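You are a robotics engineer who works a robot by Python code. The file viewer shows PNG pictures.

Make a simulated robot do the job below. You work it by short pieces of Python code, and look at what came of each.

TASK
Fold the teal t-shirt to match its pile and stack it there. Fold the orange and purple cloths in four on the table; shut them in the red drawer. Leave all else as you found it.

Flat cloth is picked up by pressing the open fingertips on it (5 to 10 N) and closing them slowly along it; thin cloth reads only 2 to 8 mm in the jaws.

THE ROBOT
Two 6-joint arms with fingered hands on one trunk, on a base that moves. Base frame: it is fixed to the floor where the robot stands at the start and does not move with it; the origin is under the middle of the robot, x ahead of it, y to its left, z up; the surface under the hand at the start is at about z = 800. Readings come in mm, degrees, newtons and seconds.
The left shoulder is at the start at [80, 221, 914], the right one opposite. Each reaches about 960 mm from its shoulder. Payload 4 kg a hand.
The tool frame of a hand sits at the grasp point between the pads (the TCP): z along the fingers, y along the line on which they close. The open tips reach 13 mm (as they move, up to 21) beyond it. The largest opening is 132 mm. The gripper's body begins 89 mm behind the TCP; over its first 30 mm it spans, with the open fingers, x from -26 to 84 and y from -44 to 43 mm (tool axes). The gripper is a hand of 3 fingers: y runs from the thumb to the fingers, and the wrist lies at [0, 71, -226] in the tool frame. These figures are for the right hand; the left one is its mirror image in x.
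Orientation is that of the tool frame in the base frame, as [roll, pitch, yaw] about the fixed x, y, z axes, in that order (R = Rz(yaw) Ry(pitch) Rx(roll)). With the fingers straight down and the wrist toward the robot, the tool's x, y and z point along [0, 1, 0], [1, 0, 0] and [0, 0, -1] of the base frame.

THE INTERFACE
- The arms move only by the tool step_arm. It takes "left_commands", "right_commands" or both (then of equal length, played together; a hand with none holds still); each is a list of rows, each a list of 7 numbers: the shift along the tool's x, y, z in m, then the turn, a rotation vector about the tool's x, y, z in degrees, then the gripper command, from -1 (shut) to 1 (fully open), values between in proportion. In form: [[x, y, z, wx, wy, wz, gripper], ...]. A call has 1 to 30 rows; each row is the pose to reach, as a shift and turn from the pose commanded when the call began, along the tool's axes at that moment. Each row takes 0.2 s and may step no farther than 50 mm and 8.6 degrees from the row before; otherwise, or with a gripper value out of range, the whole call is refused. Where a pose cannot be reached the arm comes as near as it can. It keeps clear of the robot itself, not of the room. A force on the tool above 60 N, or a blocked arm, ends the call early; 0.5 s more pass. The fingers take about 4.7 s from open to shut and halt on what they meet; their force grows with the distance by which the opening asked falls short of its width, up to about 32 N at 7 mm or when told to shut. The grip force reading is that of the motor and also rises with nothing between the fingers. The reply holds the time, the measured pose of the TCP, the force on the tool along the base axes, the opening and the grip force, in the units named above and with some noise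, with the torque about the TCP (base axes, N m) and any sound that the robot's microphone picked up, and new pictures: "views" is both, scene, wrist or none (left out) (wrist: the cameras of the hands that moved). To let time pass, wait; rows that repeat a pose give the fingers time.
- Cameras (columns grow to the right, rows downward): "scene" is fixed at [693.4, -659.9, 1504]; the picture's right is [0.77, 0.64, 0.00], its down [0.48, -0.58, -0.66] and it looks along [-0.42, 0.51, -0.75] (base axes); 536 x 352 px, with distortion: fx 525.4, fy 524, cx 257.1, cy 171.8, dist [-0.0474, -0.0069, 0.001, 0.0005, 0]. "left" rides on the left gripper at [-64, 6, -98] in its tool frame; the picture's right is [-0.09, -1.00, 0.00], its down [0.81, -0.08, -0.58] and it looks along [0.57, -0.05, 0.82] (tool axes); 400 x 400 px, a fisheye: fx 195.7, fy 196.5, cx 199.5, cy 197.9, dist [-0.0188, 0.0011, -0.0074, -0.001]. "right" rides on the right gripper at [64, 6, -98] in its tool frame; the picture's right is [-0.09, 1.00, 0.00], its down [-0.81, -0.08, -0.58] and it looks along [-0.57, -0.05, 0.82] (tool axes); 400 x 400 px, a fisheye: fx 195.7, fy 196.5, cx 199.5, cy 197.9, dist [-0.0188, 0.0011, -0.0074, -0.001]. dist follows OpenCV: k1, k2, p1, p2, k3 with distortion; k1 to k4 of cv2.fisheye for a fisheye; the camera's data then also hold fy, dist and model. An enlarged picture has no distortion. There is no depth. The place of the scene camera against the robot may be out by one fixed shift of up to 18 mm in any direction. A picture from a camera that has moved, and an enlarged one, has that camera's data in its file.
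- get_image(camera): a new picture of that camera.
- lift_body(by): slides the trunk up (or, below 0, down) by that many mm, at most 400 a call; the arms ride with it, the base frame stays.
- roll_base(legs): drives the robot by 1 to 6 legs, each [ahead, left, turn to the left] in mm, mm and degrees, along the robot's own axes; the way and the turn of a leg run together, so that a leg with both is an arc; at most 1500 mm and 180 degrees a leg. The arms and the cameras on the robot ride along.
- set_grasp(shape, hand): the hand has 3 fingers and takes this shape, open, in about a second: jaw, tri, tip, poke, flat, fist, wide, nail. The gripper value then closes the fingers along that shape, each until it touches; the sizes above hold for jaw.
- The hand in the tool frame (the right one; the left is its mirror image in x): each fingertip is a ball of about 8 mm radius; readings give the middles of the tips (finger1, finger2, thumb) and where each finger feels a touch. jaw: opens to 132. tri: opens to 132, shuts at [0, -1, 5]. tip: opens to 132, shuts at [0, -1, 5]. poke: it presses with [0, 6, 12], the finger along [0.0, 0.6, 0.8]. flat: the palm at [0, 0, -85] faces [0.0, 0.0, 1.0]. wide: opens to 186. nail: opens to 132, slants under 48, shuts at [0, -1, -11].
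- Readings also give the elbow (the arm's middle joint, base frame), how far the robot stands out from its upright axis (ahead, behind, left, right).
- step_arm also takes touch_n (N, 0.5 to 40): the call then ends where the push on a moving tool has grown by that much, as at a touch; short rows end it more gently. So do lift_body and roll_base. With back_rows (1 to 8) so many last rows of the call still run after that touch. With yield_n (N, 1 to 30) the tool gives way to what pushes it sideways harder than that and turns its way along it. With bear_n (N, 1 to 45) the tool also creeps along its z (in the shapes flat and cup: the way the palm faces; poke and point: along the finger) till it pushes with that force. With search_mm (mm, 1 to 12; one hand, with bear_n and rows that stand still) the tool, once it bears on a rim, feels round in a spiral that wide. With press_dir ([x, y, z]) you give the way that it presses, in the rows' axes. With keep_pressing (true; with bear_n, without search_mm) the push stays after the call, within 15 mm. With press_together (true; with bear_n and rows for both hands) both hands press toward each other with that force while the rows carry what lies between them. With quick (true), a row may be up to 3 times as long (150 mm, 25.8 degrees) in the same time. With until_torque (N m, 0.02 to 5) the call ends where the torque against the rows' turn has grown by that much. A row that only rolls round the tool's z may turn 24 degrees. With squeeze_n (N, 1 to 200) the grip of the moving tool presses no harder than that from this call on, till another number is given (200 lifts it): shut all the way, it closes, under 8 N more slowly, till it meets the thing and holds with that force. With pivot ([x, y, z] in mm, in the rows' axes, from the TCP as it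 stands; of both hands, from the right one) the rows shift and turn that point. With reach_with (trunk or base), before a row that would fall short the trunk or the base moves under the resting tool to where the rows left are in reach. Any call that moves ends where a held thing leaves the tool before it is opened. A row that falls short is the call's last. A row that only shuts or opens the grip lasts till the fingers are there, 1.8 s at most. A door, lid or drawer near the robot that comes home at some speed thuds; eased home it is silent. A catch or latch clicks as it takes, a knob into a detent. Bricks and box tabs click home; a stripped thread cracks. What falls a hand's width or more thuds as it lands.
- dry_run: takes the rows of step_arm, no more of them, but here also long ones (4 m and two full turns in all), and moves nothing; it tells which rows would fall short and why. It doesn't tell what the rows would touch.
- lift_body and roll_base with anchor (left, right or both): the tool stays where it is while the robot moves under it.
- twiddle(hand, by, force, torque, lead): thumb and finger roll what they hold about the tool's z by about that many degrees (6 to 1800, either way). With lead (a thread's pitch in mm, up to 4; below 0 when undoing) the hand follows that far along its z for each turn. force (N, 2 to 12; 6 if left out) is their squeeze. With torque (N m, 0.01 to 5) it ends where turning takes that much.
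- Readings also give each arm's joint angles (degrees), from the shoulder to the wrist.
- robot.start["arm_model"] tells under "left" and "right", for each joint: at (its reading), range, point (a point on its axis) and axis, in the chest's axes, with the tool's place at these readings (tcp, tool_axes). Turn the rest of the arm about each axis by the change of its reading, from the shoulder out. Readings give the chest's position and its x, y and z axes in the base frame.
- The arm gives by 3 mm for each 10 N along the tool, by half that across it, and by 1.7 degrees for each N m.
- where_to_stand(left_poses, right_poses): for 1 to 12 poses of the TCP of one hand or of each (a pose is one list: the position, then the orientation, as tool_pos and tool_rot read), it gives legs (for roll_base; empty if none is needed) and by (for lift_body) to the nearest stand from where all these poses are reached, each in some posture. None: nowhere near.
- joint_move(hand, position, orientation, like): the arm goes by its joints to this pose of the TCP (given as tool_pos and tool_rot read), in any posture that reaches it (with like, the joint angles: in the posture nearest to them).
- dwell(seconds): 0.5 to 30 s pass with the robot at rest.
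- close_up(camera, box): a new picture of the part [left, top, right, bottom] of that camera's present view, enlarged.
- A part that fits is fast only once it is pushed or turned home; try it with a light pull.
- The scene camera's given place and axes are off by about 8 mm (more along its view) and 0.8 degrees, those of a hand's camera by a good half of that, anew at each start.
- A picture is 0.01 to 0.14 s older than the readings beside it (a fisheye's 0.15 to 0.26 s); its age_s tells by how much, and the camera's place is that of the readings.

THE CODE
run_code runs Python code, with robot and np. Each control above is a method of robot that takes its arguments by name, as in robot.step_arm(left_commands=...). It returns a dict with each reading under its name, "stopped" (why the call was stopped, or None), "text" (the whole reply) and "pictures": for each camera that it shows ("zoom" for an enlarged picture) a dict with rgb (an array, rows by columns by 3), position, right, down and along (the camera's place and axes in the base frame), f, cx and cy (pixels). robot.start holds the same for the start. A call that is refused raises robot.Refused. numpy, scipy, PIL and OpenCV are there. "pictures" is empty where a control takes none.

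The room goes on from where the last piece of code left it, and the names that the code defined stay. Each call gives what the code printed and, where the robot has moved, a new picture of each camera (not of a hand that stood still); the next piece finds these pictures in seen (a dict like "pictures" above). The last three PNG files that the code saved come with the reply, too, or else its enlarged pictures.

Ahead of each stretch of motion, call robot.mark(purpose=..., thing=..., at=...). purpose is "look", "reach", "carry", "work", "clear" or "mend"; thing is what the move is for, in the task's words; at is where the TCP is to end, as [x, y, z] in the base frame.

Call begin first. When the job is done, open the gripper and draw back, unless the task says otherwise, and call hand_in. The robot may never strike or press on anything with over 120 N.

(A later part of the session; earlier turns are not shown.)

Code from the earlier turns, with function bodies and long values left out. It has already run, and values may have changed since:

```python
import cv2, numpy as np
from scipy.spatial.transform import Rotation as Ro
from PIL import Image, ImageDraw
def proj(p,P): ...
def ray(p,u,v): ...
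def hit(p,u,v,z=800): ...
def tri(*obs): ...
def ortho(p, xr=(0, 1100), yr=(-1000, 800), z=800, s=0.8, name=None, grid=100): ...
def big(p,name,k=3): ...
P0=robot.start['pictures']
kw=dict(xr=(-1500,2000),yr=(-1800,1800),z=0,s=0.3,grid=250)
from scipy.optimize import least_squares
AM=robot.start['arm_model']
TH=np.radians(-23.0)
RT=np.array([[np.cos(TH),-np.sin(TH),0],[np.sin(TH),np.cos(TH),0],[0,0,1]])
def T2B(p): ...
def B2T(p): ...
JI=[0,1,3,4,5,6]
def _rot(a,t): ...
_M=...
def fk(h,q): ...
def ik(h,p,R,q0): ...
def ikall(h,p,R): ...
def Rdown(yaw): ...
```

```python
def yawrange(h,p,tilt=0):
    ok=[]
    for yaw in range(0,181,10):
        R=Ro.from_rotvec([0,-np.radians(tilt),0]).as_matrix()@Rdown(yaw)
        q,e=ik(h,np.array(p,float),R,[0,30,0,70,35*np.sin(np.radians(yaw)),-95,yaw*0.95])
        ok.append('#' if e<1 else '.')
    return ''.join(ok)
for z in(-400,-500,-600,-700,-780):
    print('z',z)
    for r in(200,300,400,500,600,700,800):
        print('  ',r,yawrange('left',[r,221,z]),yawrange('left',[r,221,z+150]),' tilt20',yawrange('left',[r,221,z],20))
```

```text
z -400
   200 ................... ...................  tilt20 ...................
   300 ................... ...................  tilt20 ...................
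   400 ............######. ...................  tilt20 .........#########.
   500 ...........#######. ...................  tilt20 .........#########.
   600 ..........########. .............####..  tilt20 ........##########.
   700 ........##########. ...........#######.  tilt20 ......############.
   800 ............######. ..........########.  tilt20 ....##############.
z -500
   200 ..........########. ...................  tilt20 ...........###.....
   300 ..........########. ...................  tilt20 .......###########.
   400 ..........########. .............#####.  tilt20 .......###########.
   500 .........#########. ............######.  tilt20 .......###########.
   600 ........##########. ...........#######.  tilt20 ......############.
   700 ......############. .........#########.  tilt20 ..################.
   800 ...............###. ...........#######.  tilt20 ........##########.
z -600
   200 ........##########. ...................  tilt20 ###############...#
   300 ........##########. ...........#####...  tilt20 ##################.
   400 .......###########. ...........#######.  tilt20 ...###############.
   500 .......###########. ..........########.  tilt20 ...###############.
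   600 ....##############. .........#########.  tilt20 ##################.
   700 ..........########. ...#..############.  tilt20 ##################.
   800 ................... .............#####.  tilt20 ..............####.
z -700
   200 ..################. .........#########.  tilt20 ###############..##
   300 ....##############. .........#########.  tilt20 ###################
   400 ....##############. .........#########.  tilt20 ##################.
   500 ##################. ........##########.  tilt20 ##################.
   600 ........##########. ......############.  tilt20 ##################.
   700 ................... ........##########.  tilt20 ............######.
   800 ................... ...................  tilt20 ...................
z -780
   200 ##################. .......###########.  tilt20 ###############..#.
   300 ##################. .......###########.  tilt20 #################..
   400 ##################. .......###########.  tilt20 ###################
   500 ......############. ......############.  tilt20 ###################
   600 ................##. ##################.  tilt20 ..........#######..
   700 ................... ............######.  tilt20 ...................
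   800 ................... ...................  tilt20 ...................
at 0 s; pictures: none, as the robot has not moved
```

```python
from scipy.spatial.transform import Slerp
ST=dict(robot.start)
CMD={}; GR={'left':1.0,'right':1.0}
def rpy2R(r): return Ro.from_euler('xyz',r,degrees=True).as_matrix()
def R2rpy(R): return Ro.from_matrix(R).as_euler('xyz',degrees=True)
def upd(r):
    for k,v in r.items():
        if k not in('pictures','text'): ST[k]=v
    return r
def pose(h): return np.array(ST[h+'_tool_pos'],float), rpy2R(ST[h+'_tool_rot'])
def chest(): return np.array(ST['chest position'],float), Ro.from_matrix(np.array(ST['chest axes']).T).as_matrix()
def fkw(h,q,ch=None):
    c,C=ch or chest(); p,R,pts=fk(h,q); return C@p+c, C@R, pts@C.T+c
def ikw(h,p,R,q0,ch=None):
    c,C=ch or chest(); return ik(h,C.T@(np.array(p)-c),C.T@R,q0)
def body(h,q,ch=None,hand=True):
    p,R,pts=fkw(h,q,ch); S=[]
    for t in np.linspace(0.2,1,6): S.append((*(pts[1]*(1-t)+pts[3]*t),50))
    S.append((*pts[3],68))
    for t in np.linspace(0,1,5): S.append((*(pts[4]*(1-t)+pts[5]*t),55))
    S.append((*pts[5],65)); S.append((*pts[6],55))
    sx=1 if h=='right' else -1
    S.append((*(p+R@[0,0,-125]),50)); S.append((*(p+R@[64*sx,6,-105]),28))
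    if hand:
        for y in(-75,75):
            for z in(5,-40): S.append((*(p+R@[0,y,z]),14))
    return np.array(S)
BOX={'table':([263,-690,720],[1020,830,800]),'wallL':([-900,825,0],[1100,1000,2500]),'wallR':([-560,-800,0],[1100,-675,2500]),'wallB':([1010,-800,0],[1200,1000,2500])}
def clear(S):
    P=B2T(S[:,:3]); o={}
    for k,(lo,hi) in BOX.items():
        d=np.linalg.norm(np.maximum(np.maximum(np.array(lo)-P,P-np.array(hi)),0),axis=1)-S[:,3]; o[k]=int(d.min())
    return o
q0=np.array(ST['left_joint angles']); q1=np.array([35,-38,0,132,-25,-85,-110.])
for t in np.linspace(0,1,11):
    q=q0+(q1-q0)*t; p,R,pts=fkw('left',q); print(round(t,1),B2T(p),B2T(pts[3]),R[:,2].round(2),clear(body('left',q)))
c,C=chest()
for dz in(100,200,300,400): print(dz,clear(body('left',q1,(c+[0,0,dz],C))))
```

```text
0.0 [582.1 486.8 354.8] [226.5 336.  640.6] [ 0.5 -0.  -0.9] {'table': 19, 'wallL': 291, 'wallR': 879, 'wallB': 351}
0.1 [540.9 502.1 328.4] [185.6 333.3 608.8] [ 0.5 -0.1 -0.9] {'table': 67, 'wallL': 274, 'wallR': 879, 'wallB': 390}
0.2 [493.7 510.3 306.9] [142.7 324.2 582.2] [ 0.5 -0.1 -0.8] {'table': 114, 'wallL': 265, 'wallR': 877, 'wallB': 436}
0.3 [441.6 511.2 290.6] [ 99.2 308.5 561.5] [ 0.5 -0.1 -0.8] {'table': 135, 'wallL': 262, 'wallR': 874, 'wallB': 487}
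0.4 [386.2 505.3 279.7] [ 56.4 286.5 546.8] [ 0.5 -0.2 -0.9] {'table': 146, 'wallL': 267, 'wallR': 869, 'wallB': 543}
0.5 [328.8 493.  274.4] [ 15.7 258.7 538.7] [ 0.4 -0.2 -0.9] {'table': 150, 'wallL': 277, 'wallR': 864, 'wallB': 602}
0.6 [270.6 475.1 275.3] [-21.6 225.8 537. ] [ 0.4 -0.2 -0.9] {'table': 151, 'wallL': 290, 'wallR': 832, 'wallB': 662}
0.7 [212.8 452.5 282.5] [-54.6 188.7 542. ] [ 0.3 -0.3 -0.9] {'table': 156, 'wallL': 308, 'wallR': 795, 'wallB': 723}
0.8 [156.6 426.3 296.3] [-82.2 148.5 553.4] [ 0.2 -0.3 -0.9] {'table': 163, 'wallL': 331, 'wallR': 755, 'wallB': 783}
0.9 [102.8 397.6 317.1] [-103.9  106.5  571.1] [ 0.2 -0.2 -1. ] {'table': 171, 'wallL': 354, 'wallR': 713, 'wallB': 842}
1.0 [ 52.2 367.7 345. ] [-119.1   64.1  594.9] [ 0.1 -0.2 -1. ] {'table': 178, 'wallL': 378, 'wallR': 671, 'wallB': 881}
100 {'table': 138, 'wallL': 378, 'wallR': 671, 'wallB': 881}
200 {'table': 134, 'wallL': 378, 'wallR': 671, 'wallB': 881}
300 {'table': 150, 'wallL': 378, 'wallR': 671, 'wallB': 881}
400 {'table': 151, 'wallL': 378, 'wallR': 671, 'wallB': 881}
at 0 s; pictures: none, as the robot has not moved
```

```python
def interp_path(h,wps,n_per=None,start=None):
    """wps: list of (pos,R,grip). returns dense list (pos,R,grip) incl start, and segment ids"""
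    p,R=start or pose(h); g=GR[h]; out=[(p,R,g)]
    return out+[(np.array(w[0],float),(R if w[1] is None else w[1]),w[2]) for w in wps]
def lerp(a,b,t):
    rv=Ro.from_matrix(a[1].T@b[1]).as_rotvec()
    return (a[0]+(b[0]-a[0])*t, a[1]@Ro.from_rotvec(rv*t).as_matrix(), a[2]+(b[2]-a[2])*t)
def plan(paths,v=40,w=7.5,ease=True,smooth=0):
    """paths: {hand:[(pos,R,grip),...]} equal lengths; returns {hand:[(pos,R,g) per row]}"""
    K={}
    for h,wps in paths.items():
        p,R=pose(h); L=[(p,R,GR[h])]
        for a in wps:
            L.append((L[-1][0] if a[0] is None else np.array(a[0],float), L[-1][1] if a[1] is None else a[1], L[-1][2] if a[2] is None else a[2]))
        K[h]=L
    n=len(next(iter(K.values())))
    cost=[max(max(np.linalg.norm(L[i+1][0]-L[i][0])/v, np.degrees(Ro.from_matrix(L[i][1].T@L[i+1][1]).magnitude())/w) for L in K.values())+1e-6 for i in range(n-1)]
    cs=np.r_[0,np.cumsum(cost)]; T=cs[-1]
    if ease and T>2.5:
        N=int(np.ceil(T+1.2)); sp=np.ones(N); sp[0]=0.45; sp[-1]=0.35
    else:
        N=max(1,int(np.ceil(T))); sp=np.ones(N)
    s=np.cumsum(sp)/sp.sum()*T
    out={h:[] for h in K}
    for x in s:
        i=min(np.searchsorted(cs,x-1e-9)-1,n-2); i=max(i,0); t=min(1,(x-cs[i])/cost[i])
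        for h,L in K.items(): out[h].append(lerp(L[i],L[i+1],t))
    for _ in range(smooth):
        for h in out:
            P=np.array([K[h][0][0]]+[a[0] for a in out[h]]); Q=P.copy(); Q[1:-1]=(P[:-2]+2*P[1:-1]+P[2:])/4
            out[h]=[(Q[i+1],a[1],a[2]) for i,a in enumerate(out[h])]
    return out
def torows(ref,seq):
    p0,R0=ref
    return [[*(R0.T@(p-p0)/1000),*np.degrees(Ro.from_matrix(R0.T@R).as_rotvec()),float(np.clip(g,-1,1))] for p,R,g in seq]
def check(pl,verbose=True,q0=None,ch=None):
    res={}
    for h,seq in pl.items():
        q=np.array(ST[h+'_joint angles']) if q0 is None else q0[h]; worst=0; cl={}; Q=[]; jump=0
        for p,R,g in seq:
            qn,e=ikw(h,p,R,q,ch); jump=max(jump,np.abs(qn-q).max()); q=qn; worst=max(worst,e); Q.append(q)
            for k,x in clear(body(h,q,ch,hand=False)).items(): cl[k]=min(cl.get(k,1e9),x)
        Q=np.array(Q); res[h]=Q
        if verbose: print(h,'rows',len(seq),'ikerr',round(worst,1),'jump',round(jump),'clear',cl,'\n   qmin',Q.min(0)[JI].round(),'qmax',Q.max(0)[JI].round(),'end',q[JI].round())
    if len(res)==2 and verbose:
        d=1e9
        for a,b in zip(res['left'],res['right']):
            A=body('left',a,ch);B=body('right',b,ch); d=min(d,(np.linalg.norm(A[:,None,:3]-B[None,:,:3],axis=2)-A[:,None,3]-B[None,:,3]).min())
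        print('   arm-arm',int(d))
    return res
def dry(pl):
    a={}
    for h,seq in pl.items():
        idx=np.unique(np.linspace(0,len(seq)-1,min(30,len(seq))).round().astype(int))
        a[h+'_commands']=[[float(x) for x in r] for r in torows(pose(h),[seq[i] for i in idx])]
    print(robot.dry_run(**a)['text'])
def show(r=None,hs=('left','right')):
    if r is not None and r.get('stopped'): print('STOPPED:',r['stopped'])
    for h in hs:
        p,R=pose(h); y=B2T(R[:,1]); 
        print(h,'T',B2T(p),'yaw',round(np.degrees(np.arctan2(y[1],y[0]))),'z',np.round(B2T(R[:,2])*100),'F',B2T(ST[h+'_ft_force']),'w',ST[h+'_gripper_width'],'gf',ST[h+'_grasp_force'],'q',np.array(ST[h+'_joint angles'])[JI].round())
    print('t',ST['clock'],'chestT',B2T(ST['chest position']),'base',ST['robot x, y, heading'])
def run(pl,**kw):
    n=len(next(iter(pl.values()))); ref={h:pose(h) for h in pl}; i=0
    while i<n:
        m=n-i if n-i<=30 else min(30,int(np.ceil((n-i)/np.ceil((n-i)/30))))
        a={h+'_commands':[[float(x) for x in r] for r in torows(ref[h],pl[h][i:i+m])] for h in pl}
        r=upd(robot.step_arm(**a,**kw))
        for h in pl: GR[h]=pl[h][i+m-1][2]; ref[h]=pl[h][i+m-1][:2]
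        if r['stopped']: print('STOPPED:',r['stopped']); break
        i+=m
    return r
def RD(yawT,tilt=0,tdir=0):
    """fingers down, tool y at heading yawT in table frame; tilt: fingers lean toward heading tdir"""
    R=Rdown(yawT)
    if tilt:
        a=np.radians(tdir); ax=np.array([np.sin(a),-np.cos(a),0]); R=Ro.from_rotvec(ax*np.radians(tilt)).as_matrix()@R
    return RT@R
def mark(purpose,thing,atT): robot.mark(purpose=purpose,thing=thing,at=[float(x) for x in T2B(atT)])
q1=np.array([20,-30,0,131,-25,-85,-110.]); p1,R1,pts=fkw('left',q1); print(B2T(p1),pts[3],R1[:,2])
pl=plan({'left':[(p1,R1,1)]},v=45,w=8); check(pl); dry(pl)
```

```text
[138.7 397.  364.4] [-65.3 167.9 570. ] [ 0.1 -0.2 -1. ]
left rows 13 ikerr 0.0 jump 12 clear {'table': 38, 'wallL': 294, 'wallR': 736, 'wallB': 419} 
   qmin [   0.  -30.   55.  -26. -112. -110.] qmax [ 20.  35. 131.  -1. -85.  -4.] end [  20.  -30.  131.  -25.  -85. -110.]
left hand would fall short: row 12, 13 (row 12: the arm would meet the robot's body; short by 23.0 mm and 5.0 degrees; the last pose is in reach with the trunk moved by 250.0 mm; with reach_with the robot looks for a place from which the rows are in reach)
left fingertips at the last pose, as now bent (base frame): [[269.0, 238.0, 373.0], [293.0, 238.0, 375.0], [285.0, 384.0, 347.0]]
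at 0 s; pictures: scene
```

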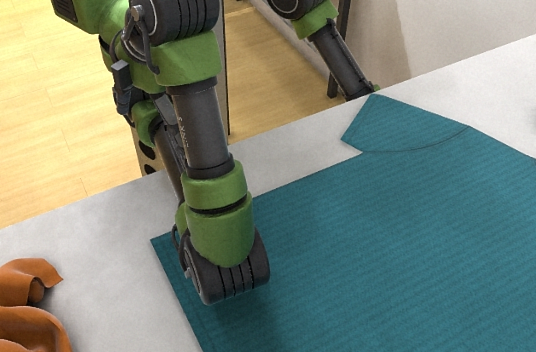

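```python
for q1 in([40,-15,0,120,-25,-88,-110.],[35,-18,0,126,-25,-88,-110.]):
    p1,R1,pts=fkw('left',np.array(q1)); print(B2T(p1),pts[3],R1[:,2],clear(body('left',q1,(c+[0,0,350],C))))
    pl=plan({'left':[(p1,R1,1)]},v=45,w=8); check(pl); dry(pl)
```

```text
[118.1 524.6 360.7] [ 33.7 181.9 541.7] [ 0.2 -0.1 -1. ] {'table': 80, 'wallL': 230, 'wallR': 787, 'wallB': 827}
left rows 12 ikerr 0.0 jump 12 clear {'table': 38, 'wallL': 244, 'wallR': 787, 'wallB': 420} 
   qmin [   1.  -15.   55.  -27. -112. -110.] qmax [ 40.  35. 120.  -1. -88.  -4.] end [  40.  -15.  120.  -25.  -88. -110.]
every row is in reach
left fingertips at the last pose, as now bent (base frame): [[327.0, 364.0, 368.0], [349.0, 372.0, 372.0], [289.0, 506.0, 343.0]]
[137.4 503.3 384.4] [ 14.6 175.  545.4] [ 0.2 -0.1 -1. ] {'table': 65, 'wallL': 247, 'wallR': 773, 'wallB': 812}
left rows 12 ikerr 0.0 jump 12 clear {'table': 38, 'wallL': 268, 'wallR': 773, 'wallB': 420} 
   qmin [   1.  -18.   55.  -27. -113. -110.] qmax [ 35.  35. 126.  -2. -88.  -4.] end [  35.  -18.  126.  -25.  -88. -110.]
every row is in reach
left fingertips at the last pose, as now bent (base frame): [[330.0, 335.0, 390.0], [353.0, 342.0, 395.0], [306.0, 481.0, 368.0]]
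at 0 s; pictures: scene
```

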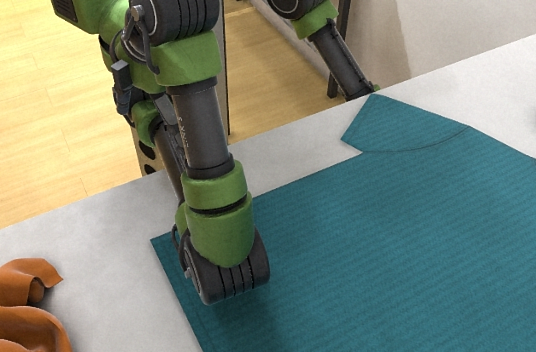

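```python
q1=np.array([40,-15,0,120,-25,-88,-110.]); p1,R1,pts=fkw('left',q1)
pl=plan({'left':[(p1,R1,1)]},v=45,w=8)
mark('reach','teal t-shirt',B2T(p1))
r=run(pl); print(r['text']); show()
```

```text
clock: 3.0
left_tool_pos: [313.4, 436.7, 360.5]
left_tool_rot: [169.0, -7.7, 21.1]
left_ft_force: [1.3, -0.3, 0.9]
left_moment: [0.09, 0.22, -0.01]
left_gripper_width: 132.0
left_grasp_force: 0.1
left_shape: jaw
left_fingertips: [[-12.6, 74.4, 4.7], [12.3, 73.4, 4.8], [0.6, -74.8, 4.4]]
left_joint angles: [40.3, -15.1, 0.0, 120.2, -24.7, -87.9, -110.1]
left_elbow: [33.0, 181.0, 542.0]
right_tool_pos: [235.4, -340.7, 977.6]
right_tool_rot: [-179.8, 0.0, 90.0]
right_ft_force: [0.1, -0.4, 0.3]
right_moment: [0.05, 0.01, -0.01]
right_gripper_width: 132.0
right_grasp_force: 0.0
right_shape: jaw
right_fingertips: [[12.0, 74.1, 5.3], [-11.7, 73.5, 4.3], [-0.6, -74.7, 3.7]]
right_joint angles: [28.0, 79.3, 0.0, 127.6, 19.5, 115.1, -13.6]
right_elbow: [412.0, -397.0, 882.0]
left joints allow a turn about the tool's z of: [50.0, -40.0]
trunk travel left (down, up): [-166.0, 674.0]
robot x, y, heading: [-0.5, -3.0, -0.1]
stands out: [500.0, 290.0, 520.0, 470.0]
chest position: [1.7, -0.4, 913.6]
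chest axes: [[1.0, 0.0, -0.0018], [0.0, 1.0, 0.0004], [0.0018, -0.0004, 1.0]]
left T [117.9 524.4 360.5] yaw -47 z [ 23.  -5. -97.] F [1.3 0.2 0.9] w 132.0 gf 0.1 q [  40.  -15.  120.  -25.  -88. -110.]
right T [ 349.8 -221.6  977.6] yaw 23 z [  -0.   -0. -100.] F [ 0.2 -0.3  0.3] w 132.0 gf 0.0 q [ 28.  79. 128.  20. 115. -14.]
t 3.0 chestT [  1.7   0.3 913.6] base [-0.5, -3.0, -0.1]
at 3 s; pictures: scene, left
```

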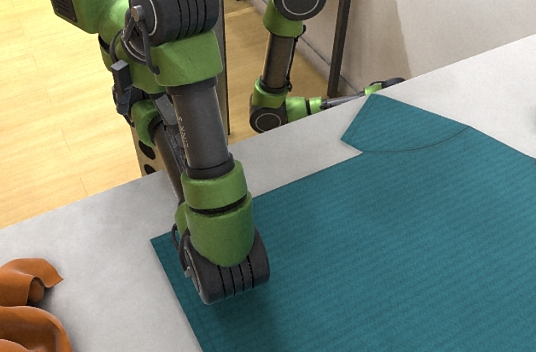

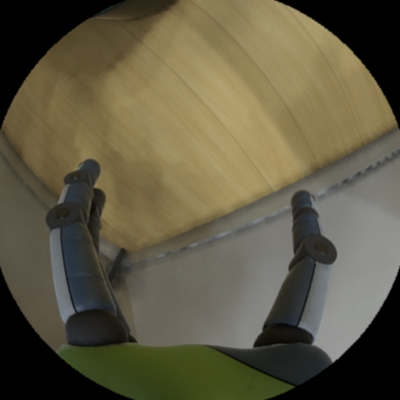

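```python
mark('reach','teal t-shirt',B2T(pose('left')[0])+[0,0,400])
r=upd(robot.lift_body(by=400)); show(r)
```

```text
left T [118.4 524.8 759.5] yaw -47 z [ 22.  -5. -97.] F [0.9 0.1 0. ] w 132.0 gf 0.0 q [  40.  -15.  120.  -25.  -88. -110.]
right T [ 350.3 -221.8 1376.4] yaw 23 z [  -0.   -0. -100.] F [ 0.  -0.1 -0.2] w 132.0 gf 0.0 q [ 28.  79. 128.  20. 115. -14.]
t 8.3 chestT [   2.4    0.3 1313.4] base [-0.5, -3.0, -0.1]
at 8 s; pictures: scene, right, left
```

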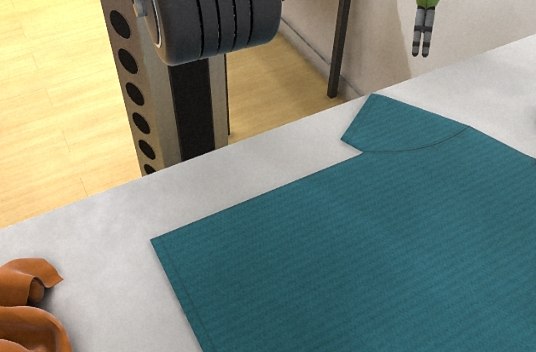

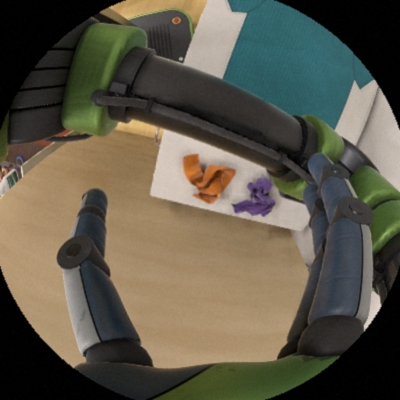

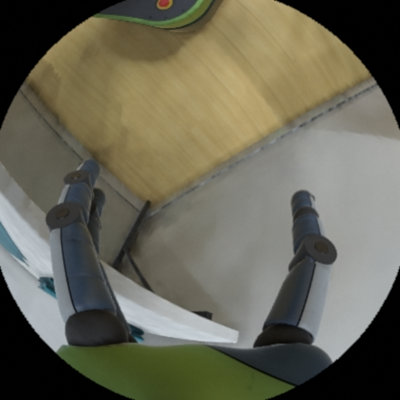

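```python
ZT=800.
def orthoT(p,ur=(150,1100),vr=(-750,900),z=None,s=0.9,name=None,grid=100,alpha=0.3):
    z=ZT if z is None else z
    us=ur[1]-np.arange(int((ur[1]-ur[0])*s))/s; vs=vr[1]-np.arange(int((vr[1]-vr[0])*s))/s
    U,V=np.meshgrid(us,vs,indexing='ij'); P=T2B(np.stack([U,V,np.full_like(U,z)],-1))
    ps=p if isinstance(p,list) else [p]; im=np.zeros(U.shape+(3,),np.uint8)
    for p in ps:
        uv=proj(p,P).astype(np.float32); H,W=p['rgb'].shape[:2]
        a=cv2.remap(p['rgb'],uv[...,0],uv[...,1],cv2.INTER_CUBIC,borderValue=0)
        m=(uv[...,0]>=1)&(uv[...,0]<W-2)&(uv[...,1]>=1)&(uv[...,1]<H-2); im[m]=a[m]
    if name:
        o=im.copy(); g=o.copy()
        xs=range(int(np.ceil(ur[0]/grid))*grid,int(ur[1])+1,grid); ys=range(int(np.ceil(vr[0]/grid))*grid,int(vr[1])+1,grid)
        for x in xs: r=int(round((ur[1]-x)*s)); cv2.line(g,(0,r),(o.shape[1],r),(255,255,0),1)
        for y in ys: c=int(round((vr[1]-y)*s)); cv2.line(g,(c,0),(c,o.shape[0]),(255,255,0),1)
        o=cv2.addWeighted(o,1-alpha,g,alpha,0)
        for x in xs: r=int(round((ur[1]-x)*s)); cv2.putText(o,str(x),(2,r-2),0,0.45,(255,0,0),1,cv2.LINE_AA)
        for y in ys: c=int(round((vr[1]-y)*s)); cv2.putText(o,str(y),(c+2,14),0,0.45,(255,0,0),1,cv2.LINE_AA)
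        Image.fromarray(o).save(name)
    return im
P1=dict(seen)
orthoT(seen['scene'],name='o1.png');orthoT(seen['right'],name='o2.png');
z=robot.close_up(camera='left',box=[0,200,260,400])['pictures']['zoom']; big(z,'z1.png',2)
```

```text
at 8 s; pictures: o1.png, o2.png, z1.png
```

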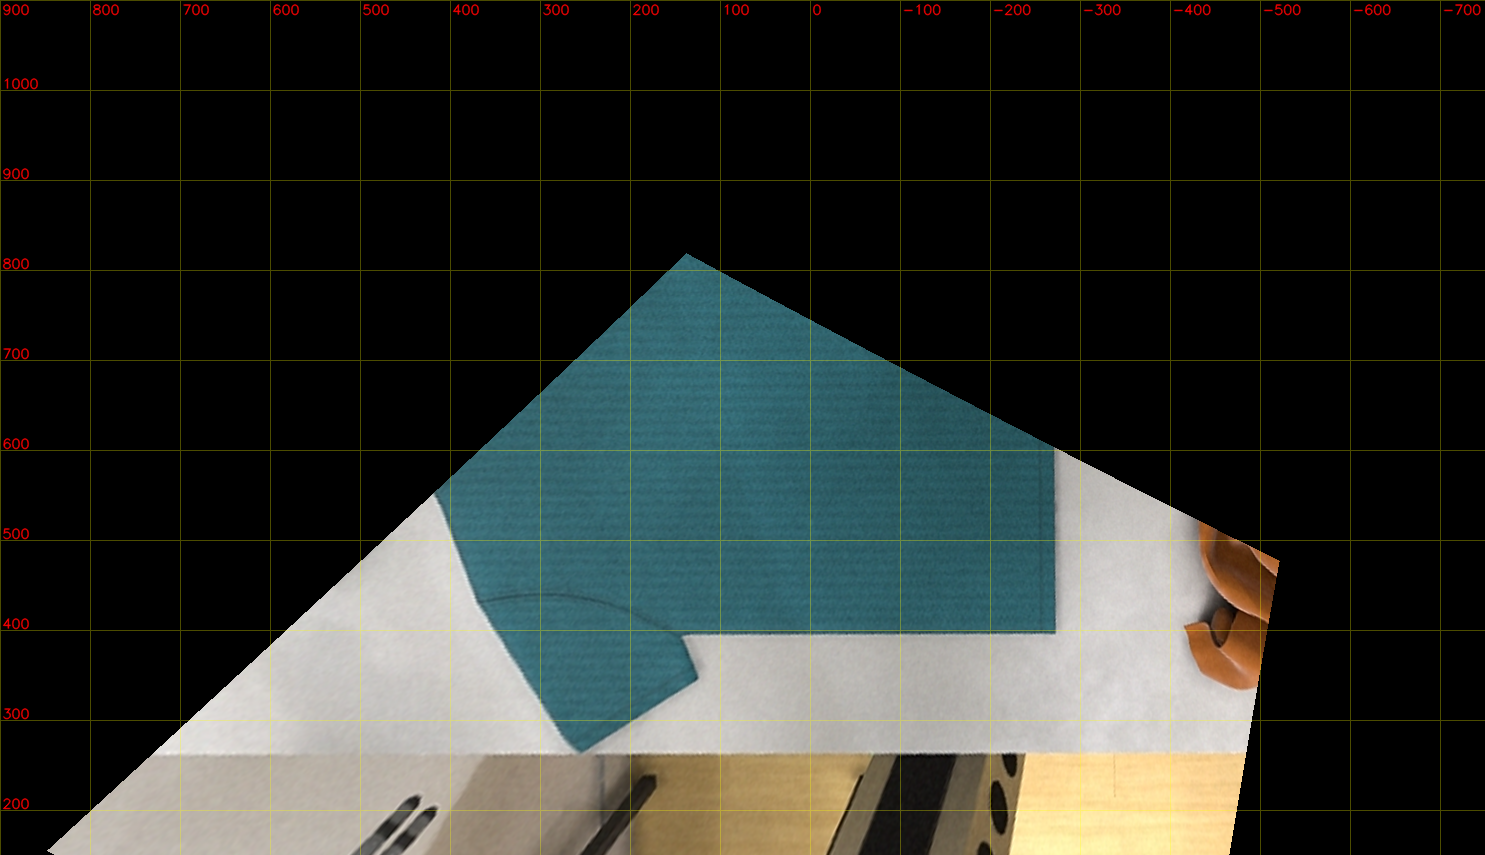

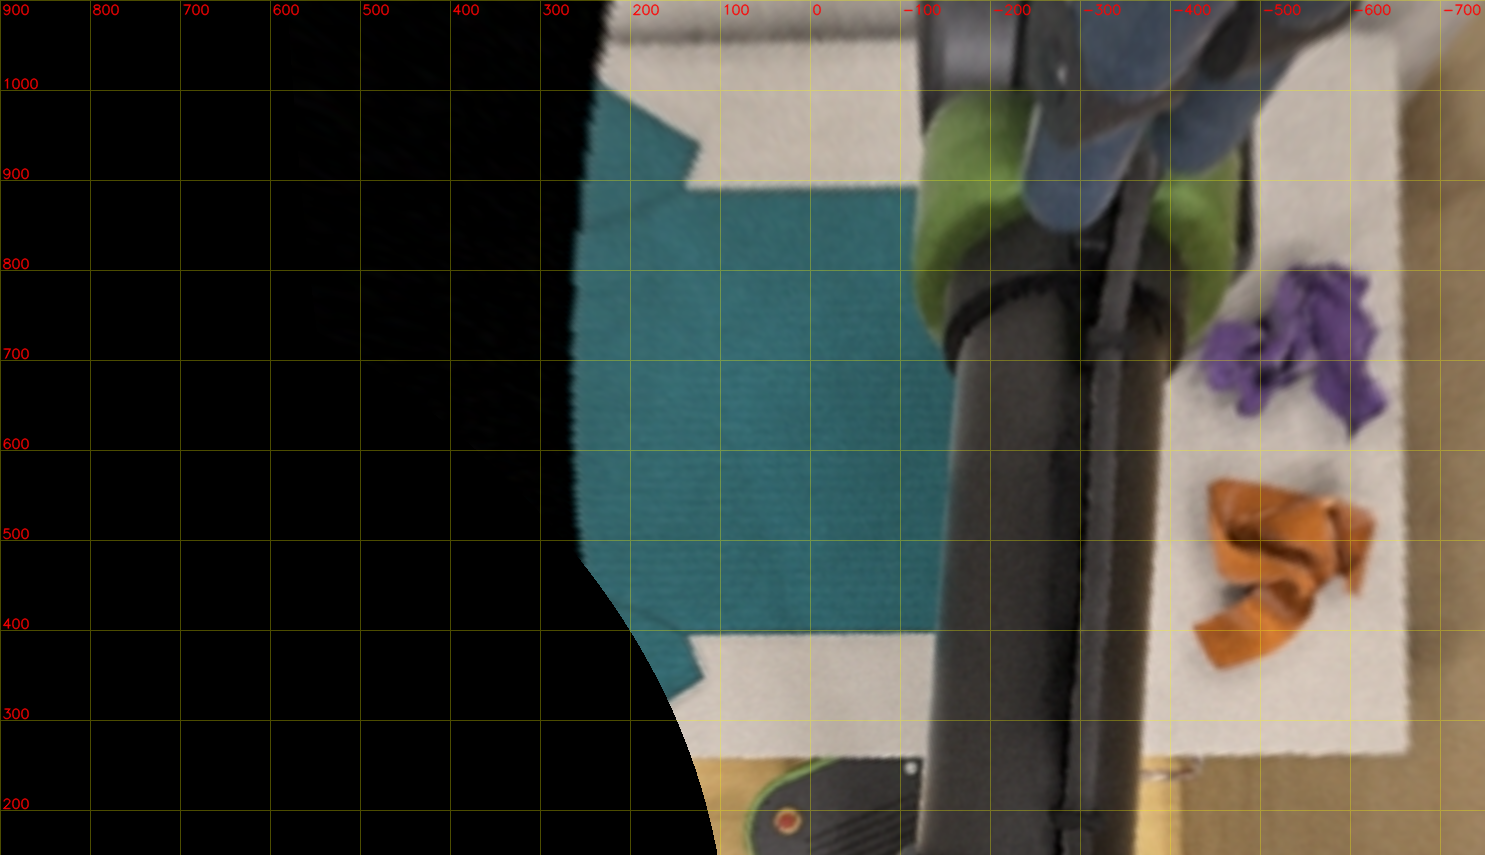

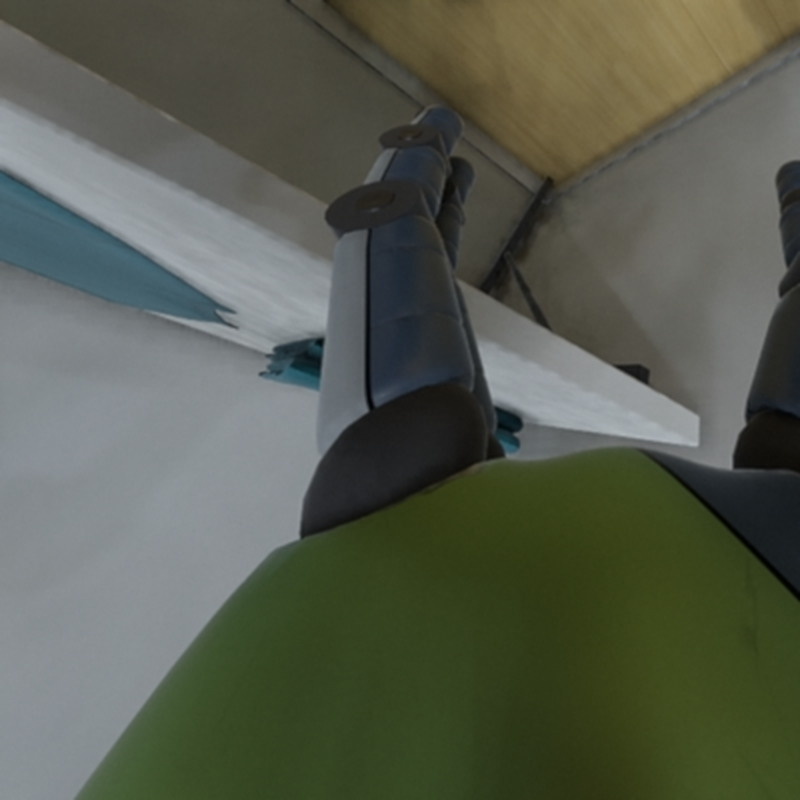

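```python
BOX['table']=([263,-665,750],[1060,830,800]); BOX['wallB']=([1060,-800,0],[1200,1000,2500]); BOX['wallR']=([-560,-800,0],[1100,-665,2500])
for tilt in(15,25):
  for yaw in(-110,-130):
    Ra=RD(-75,15,40); Rb=RD(yaw,tilt,20)
    pl=plan({'left':[(T2B([150,530,900]),Ra,None),(T2B([480,480,1100]),Rb,None)]},v=45,w=8,smooth=2); print(tilt,yaw,B2T(Rb@[0.57,-0.05,0.82])*100); check(pl)
```

```text
15 -110 [ 73.7  -8.1 -67.1]
left rows 14 ikerr 0.0 jump 6 clear {'table': 146, 'wallL': 246, 'wallR': 773, 'wallB': 560} 
   qmin [  -2.  -16.  116.  -33. -105. -147.] qmax [  39.   35.  141.  -26.  -85. -112.] end [  -2.   35.  116.  -30. -105. -147.]
15 -130 [ 65.8 -25.9 -70.7]
left rows 14 ikerr 0.0 jump 6 clear {'table': 146, 'wallL': 246, 'wallR': 773, 'wallB': 560} 
   qmin [   1.  -16.  119.  -28. -100. -161.] qmax [  39.   33.  142.  -16.  -85. -112.] end [   1.   33.  119.  -16. -100. -161.]
25 -110 [ 83.7  -4.4 -54.5]
left rows 14 ikerr 0.0 jump 5 clear {'table': 145, 'wallL': 246, 'wallR': 773, 'wallB': 579} 
   qmin [  -2.  -16.  123.  -32.  -99. -142.] qmax [  39.   29.  142.  -26.  -85. -112.] end [  -2.   29.  123.  -29.  -97. -142.]
25 -130 [ 76.6 -22.  -60.4]
left rows 14 ikerr 0.0 jump 5 clear {'table': 146, 'wallL': 246, 'wallR': 773, 'wallB': 579} 
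   qmin [   1.  -16.  123.  -28.  -92. -158.] qmax [  39.   27.  142.  -15.  -85. -112.] end [   1.   27.  125.  -15.  -90. -158.]
at 8 s; pictures: none, as the robot has not moved
```

```python
pl=plan({'left':[(T2B([150,530,900]),RD(-75,15,40),None),(T2B([450,520,1100]),RD(-108,15,20),None)]},v=45,w=8,smooth=2); check(pl)
mark('reach','teal t-shirt',[450,520,1100])
r=run(pl); show(r)
```

```text
left rows 14 ikerr 0.0 jump 6 clear {'table': 146, 'wallL': 246, 'wallR': 773, 'wallB': 590} 
   qmin [   4.  -16.  118.  -30. -105. -149.] qmax [  39.   34.  141.  -26.  -86. -112.] end [   4.   34.  118.  -26. -105. -149.]
left T [ 450.   517.8 1101.3] yaw -107 z [ 24.   9. -97.] F [ 0.1 -1.2  1.7] w 132.0 gf 0.0 q [   4.   34.  119.  -27. -106. -149.]
right T [ 350.  -221.8 1377.6] yaw 23 z [  -0.   -0. -100.] F [ 0.  -0.1 -0.1] w 132.0 gf 0.0 q [ 28.  80. 128.  20. 115. -14.]
t 11.8 chestT [   3.6    0.9 1313.3] base [-0.5, -3.0, -0.1]
at 12 s; pictures: scene, left
```

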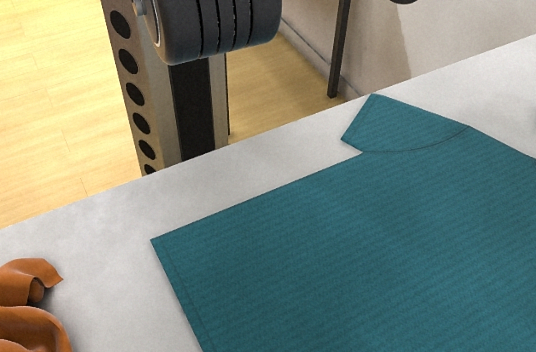

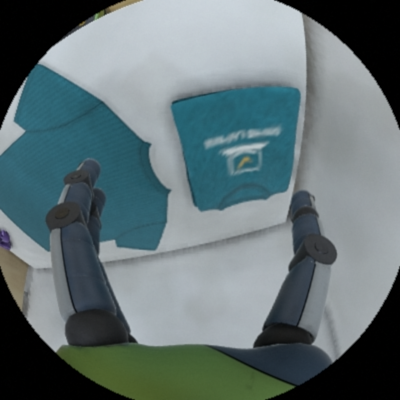

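```python
P2=dict(seen)
def zoom(cam,box): return robot.close_up(camera=cam,box=[int(b) for b in box])['pictures']['zoom']
zp=zoom('left',[160,70,320,230]); big(zp,'z1.png',3)
orthoT(seen['left'],name='o1.png')
zs=zoom('left',[0,50,200,260]); big(zs,'z2.png',2)
```

```text
at 12 s; pictures: z1.png, o1.png, z2.png
```

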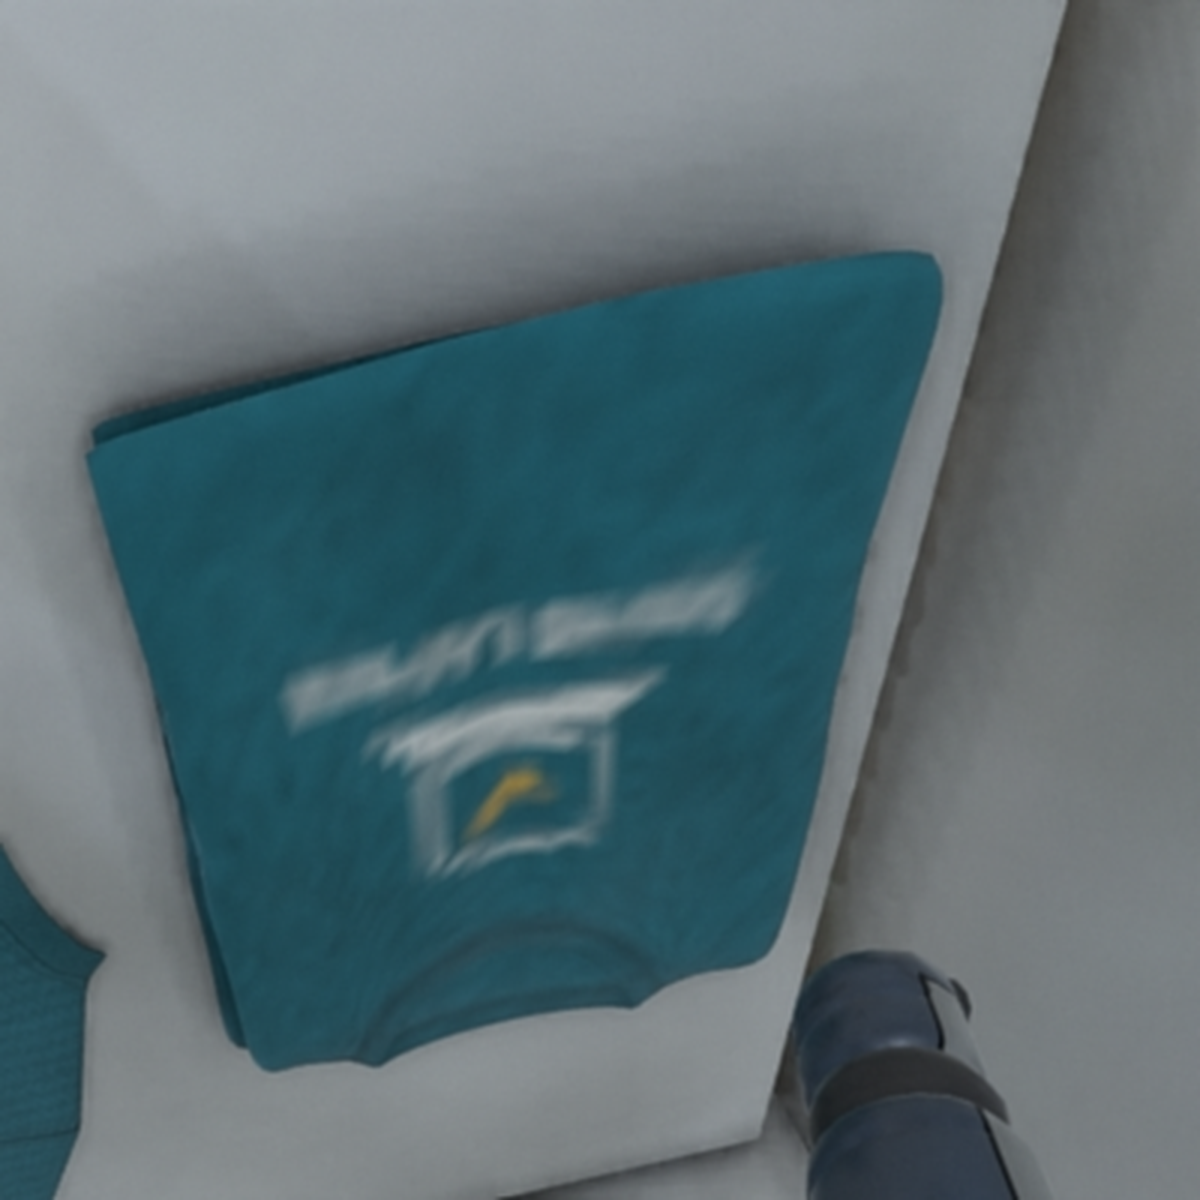

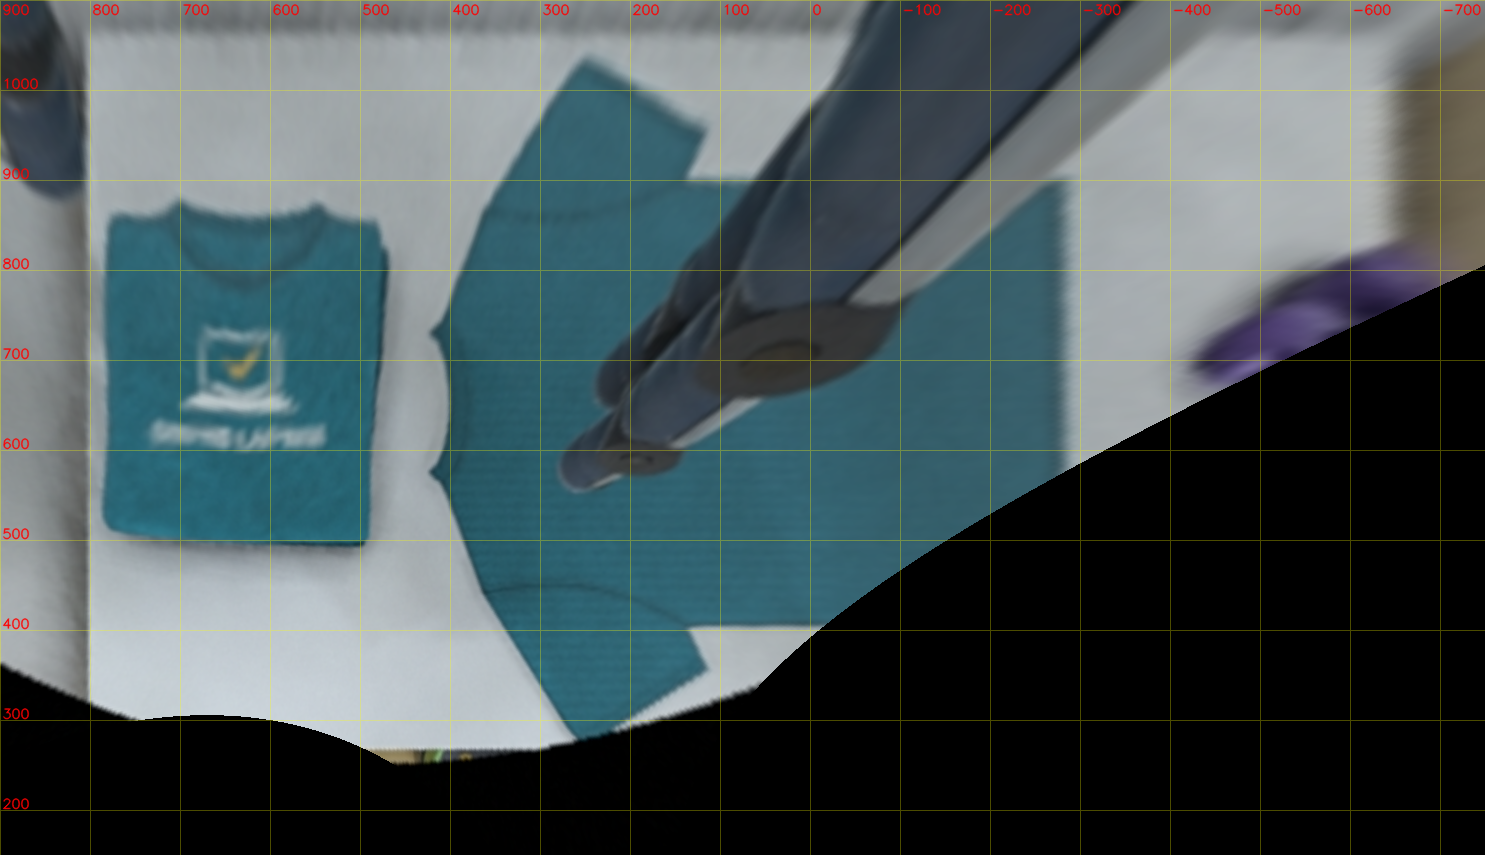

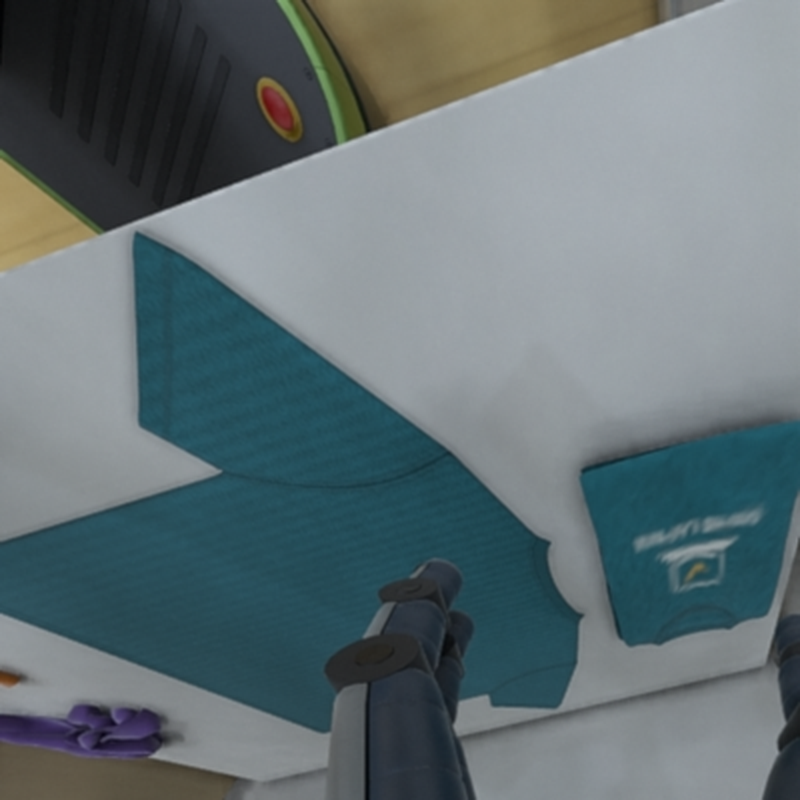

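```python
def basepose():
    x,y,hd=ST['robot x, y, heading']; return B2T([x,y,0])[:2], hd+23
def leg_to(u,v,hdT):
    x,y,hd=ST['robot x, y, heading']; d=T2B([u,v,0])[:2]-[x,y]; dth=np.radians(hdT-23-hd); a=np.radians(hd)
    loc=np.array([np.cos(a)*d[0]+np.sin(a)*d[1],-np.sin(a)*d[0]+np.cos(a)*d[1]])
    if abs(dth)>1e-3:   # arc: chord = sinc * Rot(dth/2) * leg
        b=-dth/2; loc=np.array([np.cos(b)*loc[0]-np.sin(b)*loc[1],np.sin(b)*loc[0]+np.cos(b)*loc[1]])/(np.sin(dth/2)/(dth/2))
    return [float(loc[0]),float(loc[1]),float(np.degrees(dth))]
lg=leg_to(-10,55,0); print(lg)
mark('reach','teal t-shirt',[607,356,1100])
r=upd(robot.roll_base(legs=[lg])); show(r); print(basepose())
print({k:v for k,v in r['pictures']['scene'].items() if k!='rgb'})
```

```text
[1.0131523561944167, 59.32397056420254, -22.900000000000002]
left T [ 607.   357.1 1100.9] yaw -131 z [ 26.  -1. -97.] F [-0.7 -0.5  2.4] w 132.0 gf 0.0 q [   4.   34.  119.  -26. -106. -149.]
right T [ 224.2 -283.4 1377.4] yaw 0 z [  -0.    0. -100.] F [ 0.3 -0.2  0.4] w 132.0 gf 0.0 q [ 28.  80. 128.  20. 115. -14.]
t 13.6 chestT [  -6.9   57.6 1313.3] base [9.5, 60.5, -23.2]
(array([-14.9,  59.4]), -0.1999999999999993)
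{'position': array([ 693.4, -659.9, 1504. ]), 'right': array([0.8, 0.6, 0. ]), 'down': array([ 0.5, -0.6, -0.7]), 'along': array([-0.4,  0.5, -0.8]), 'f': 525.4, 'cx': 257.1, 'cy': 171.8, 'fy': 524.0, 'dist': array([-0., -0.,  0.,  0.,  0.]), 'model': 'radial', 'age_s': 0.099}
at 14 s; pictures: scene, right, left
```

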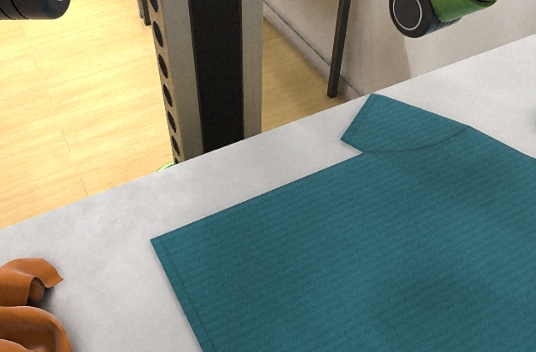

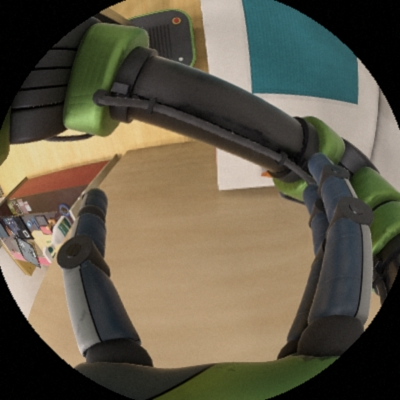

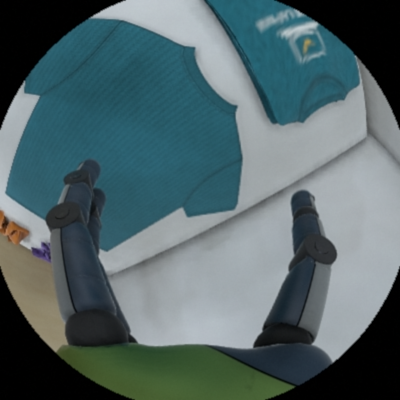

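```python
P3=dict(seen)
zp2=zoom('left',[195,0,375,150]); big(zp2,'z1.png',3); print(zp2['rgb'].shape)
orthoT(seen['left'],name='o1.png')
```

```text
(400, 400, 3)
at 14 s; pictures: z1.png, o1.png
```

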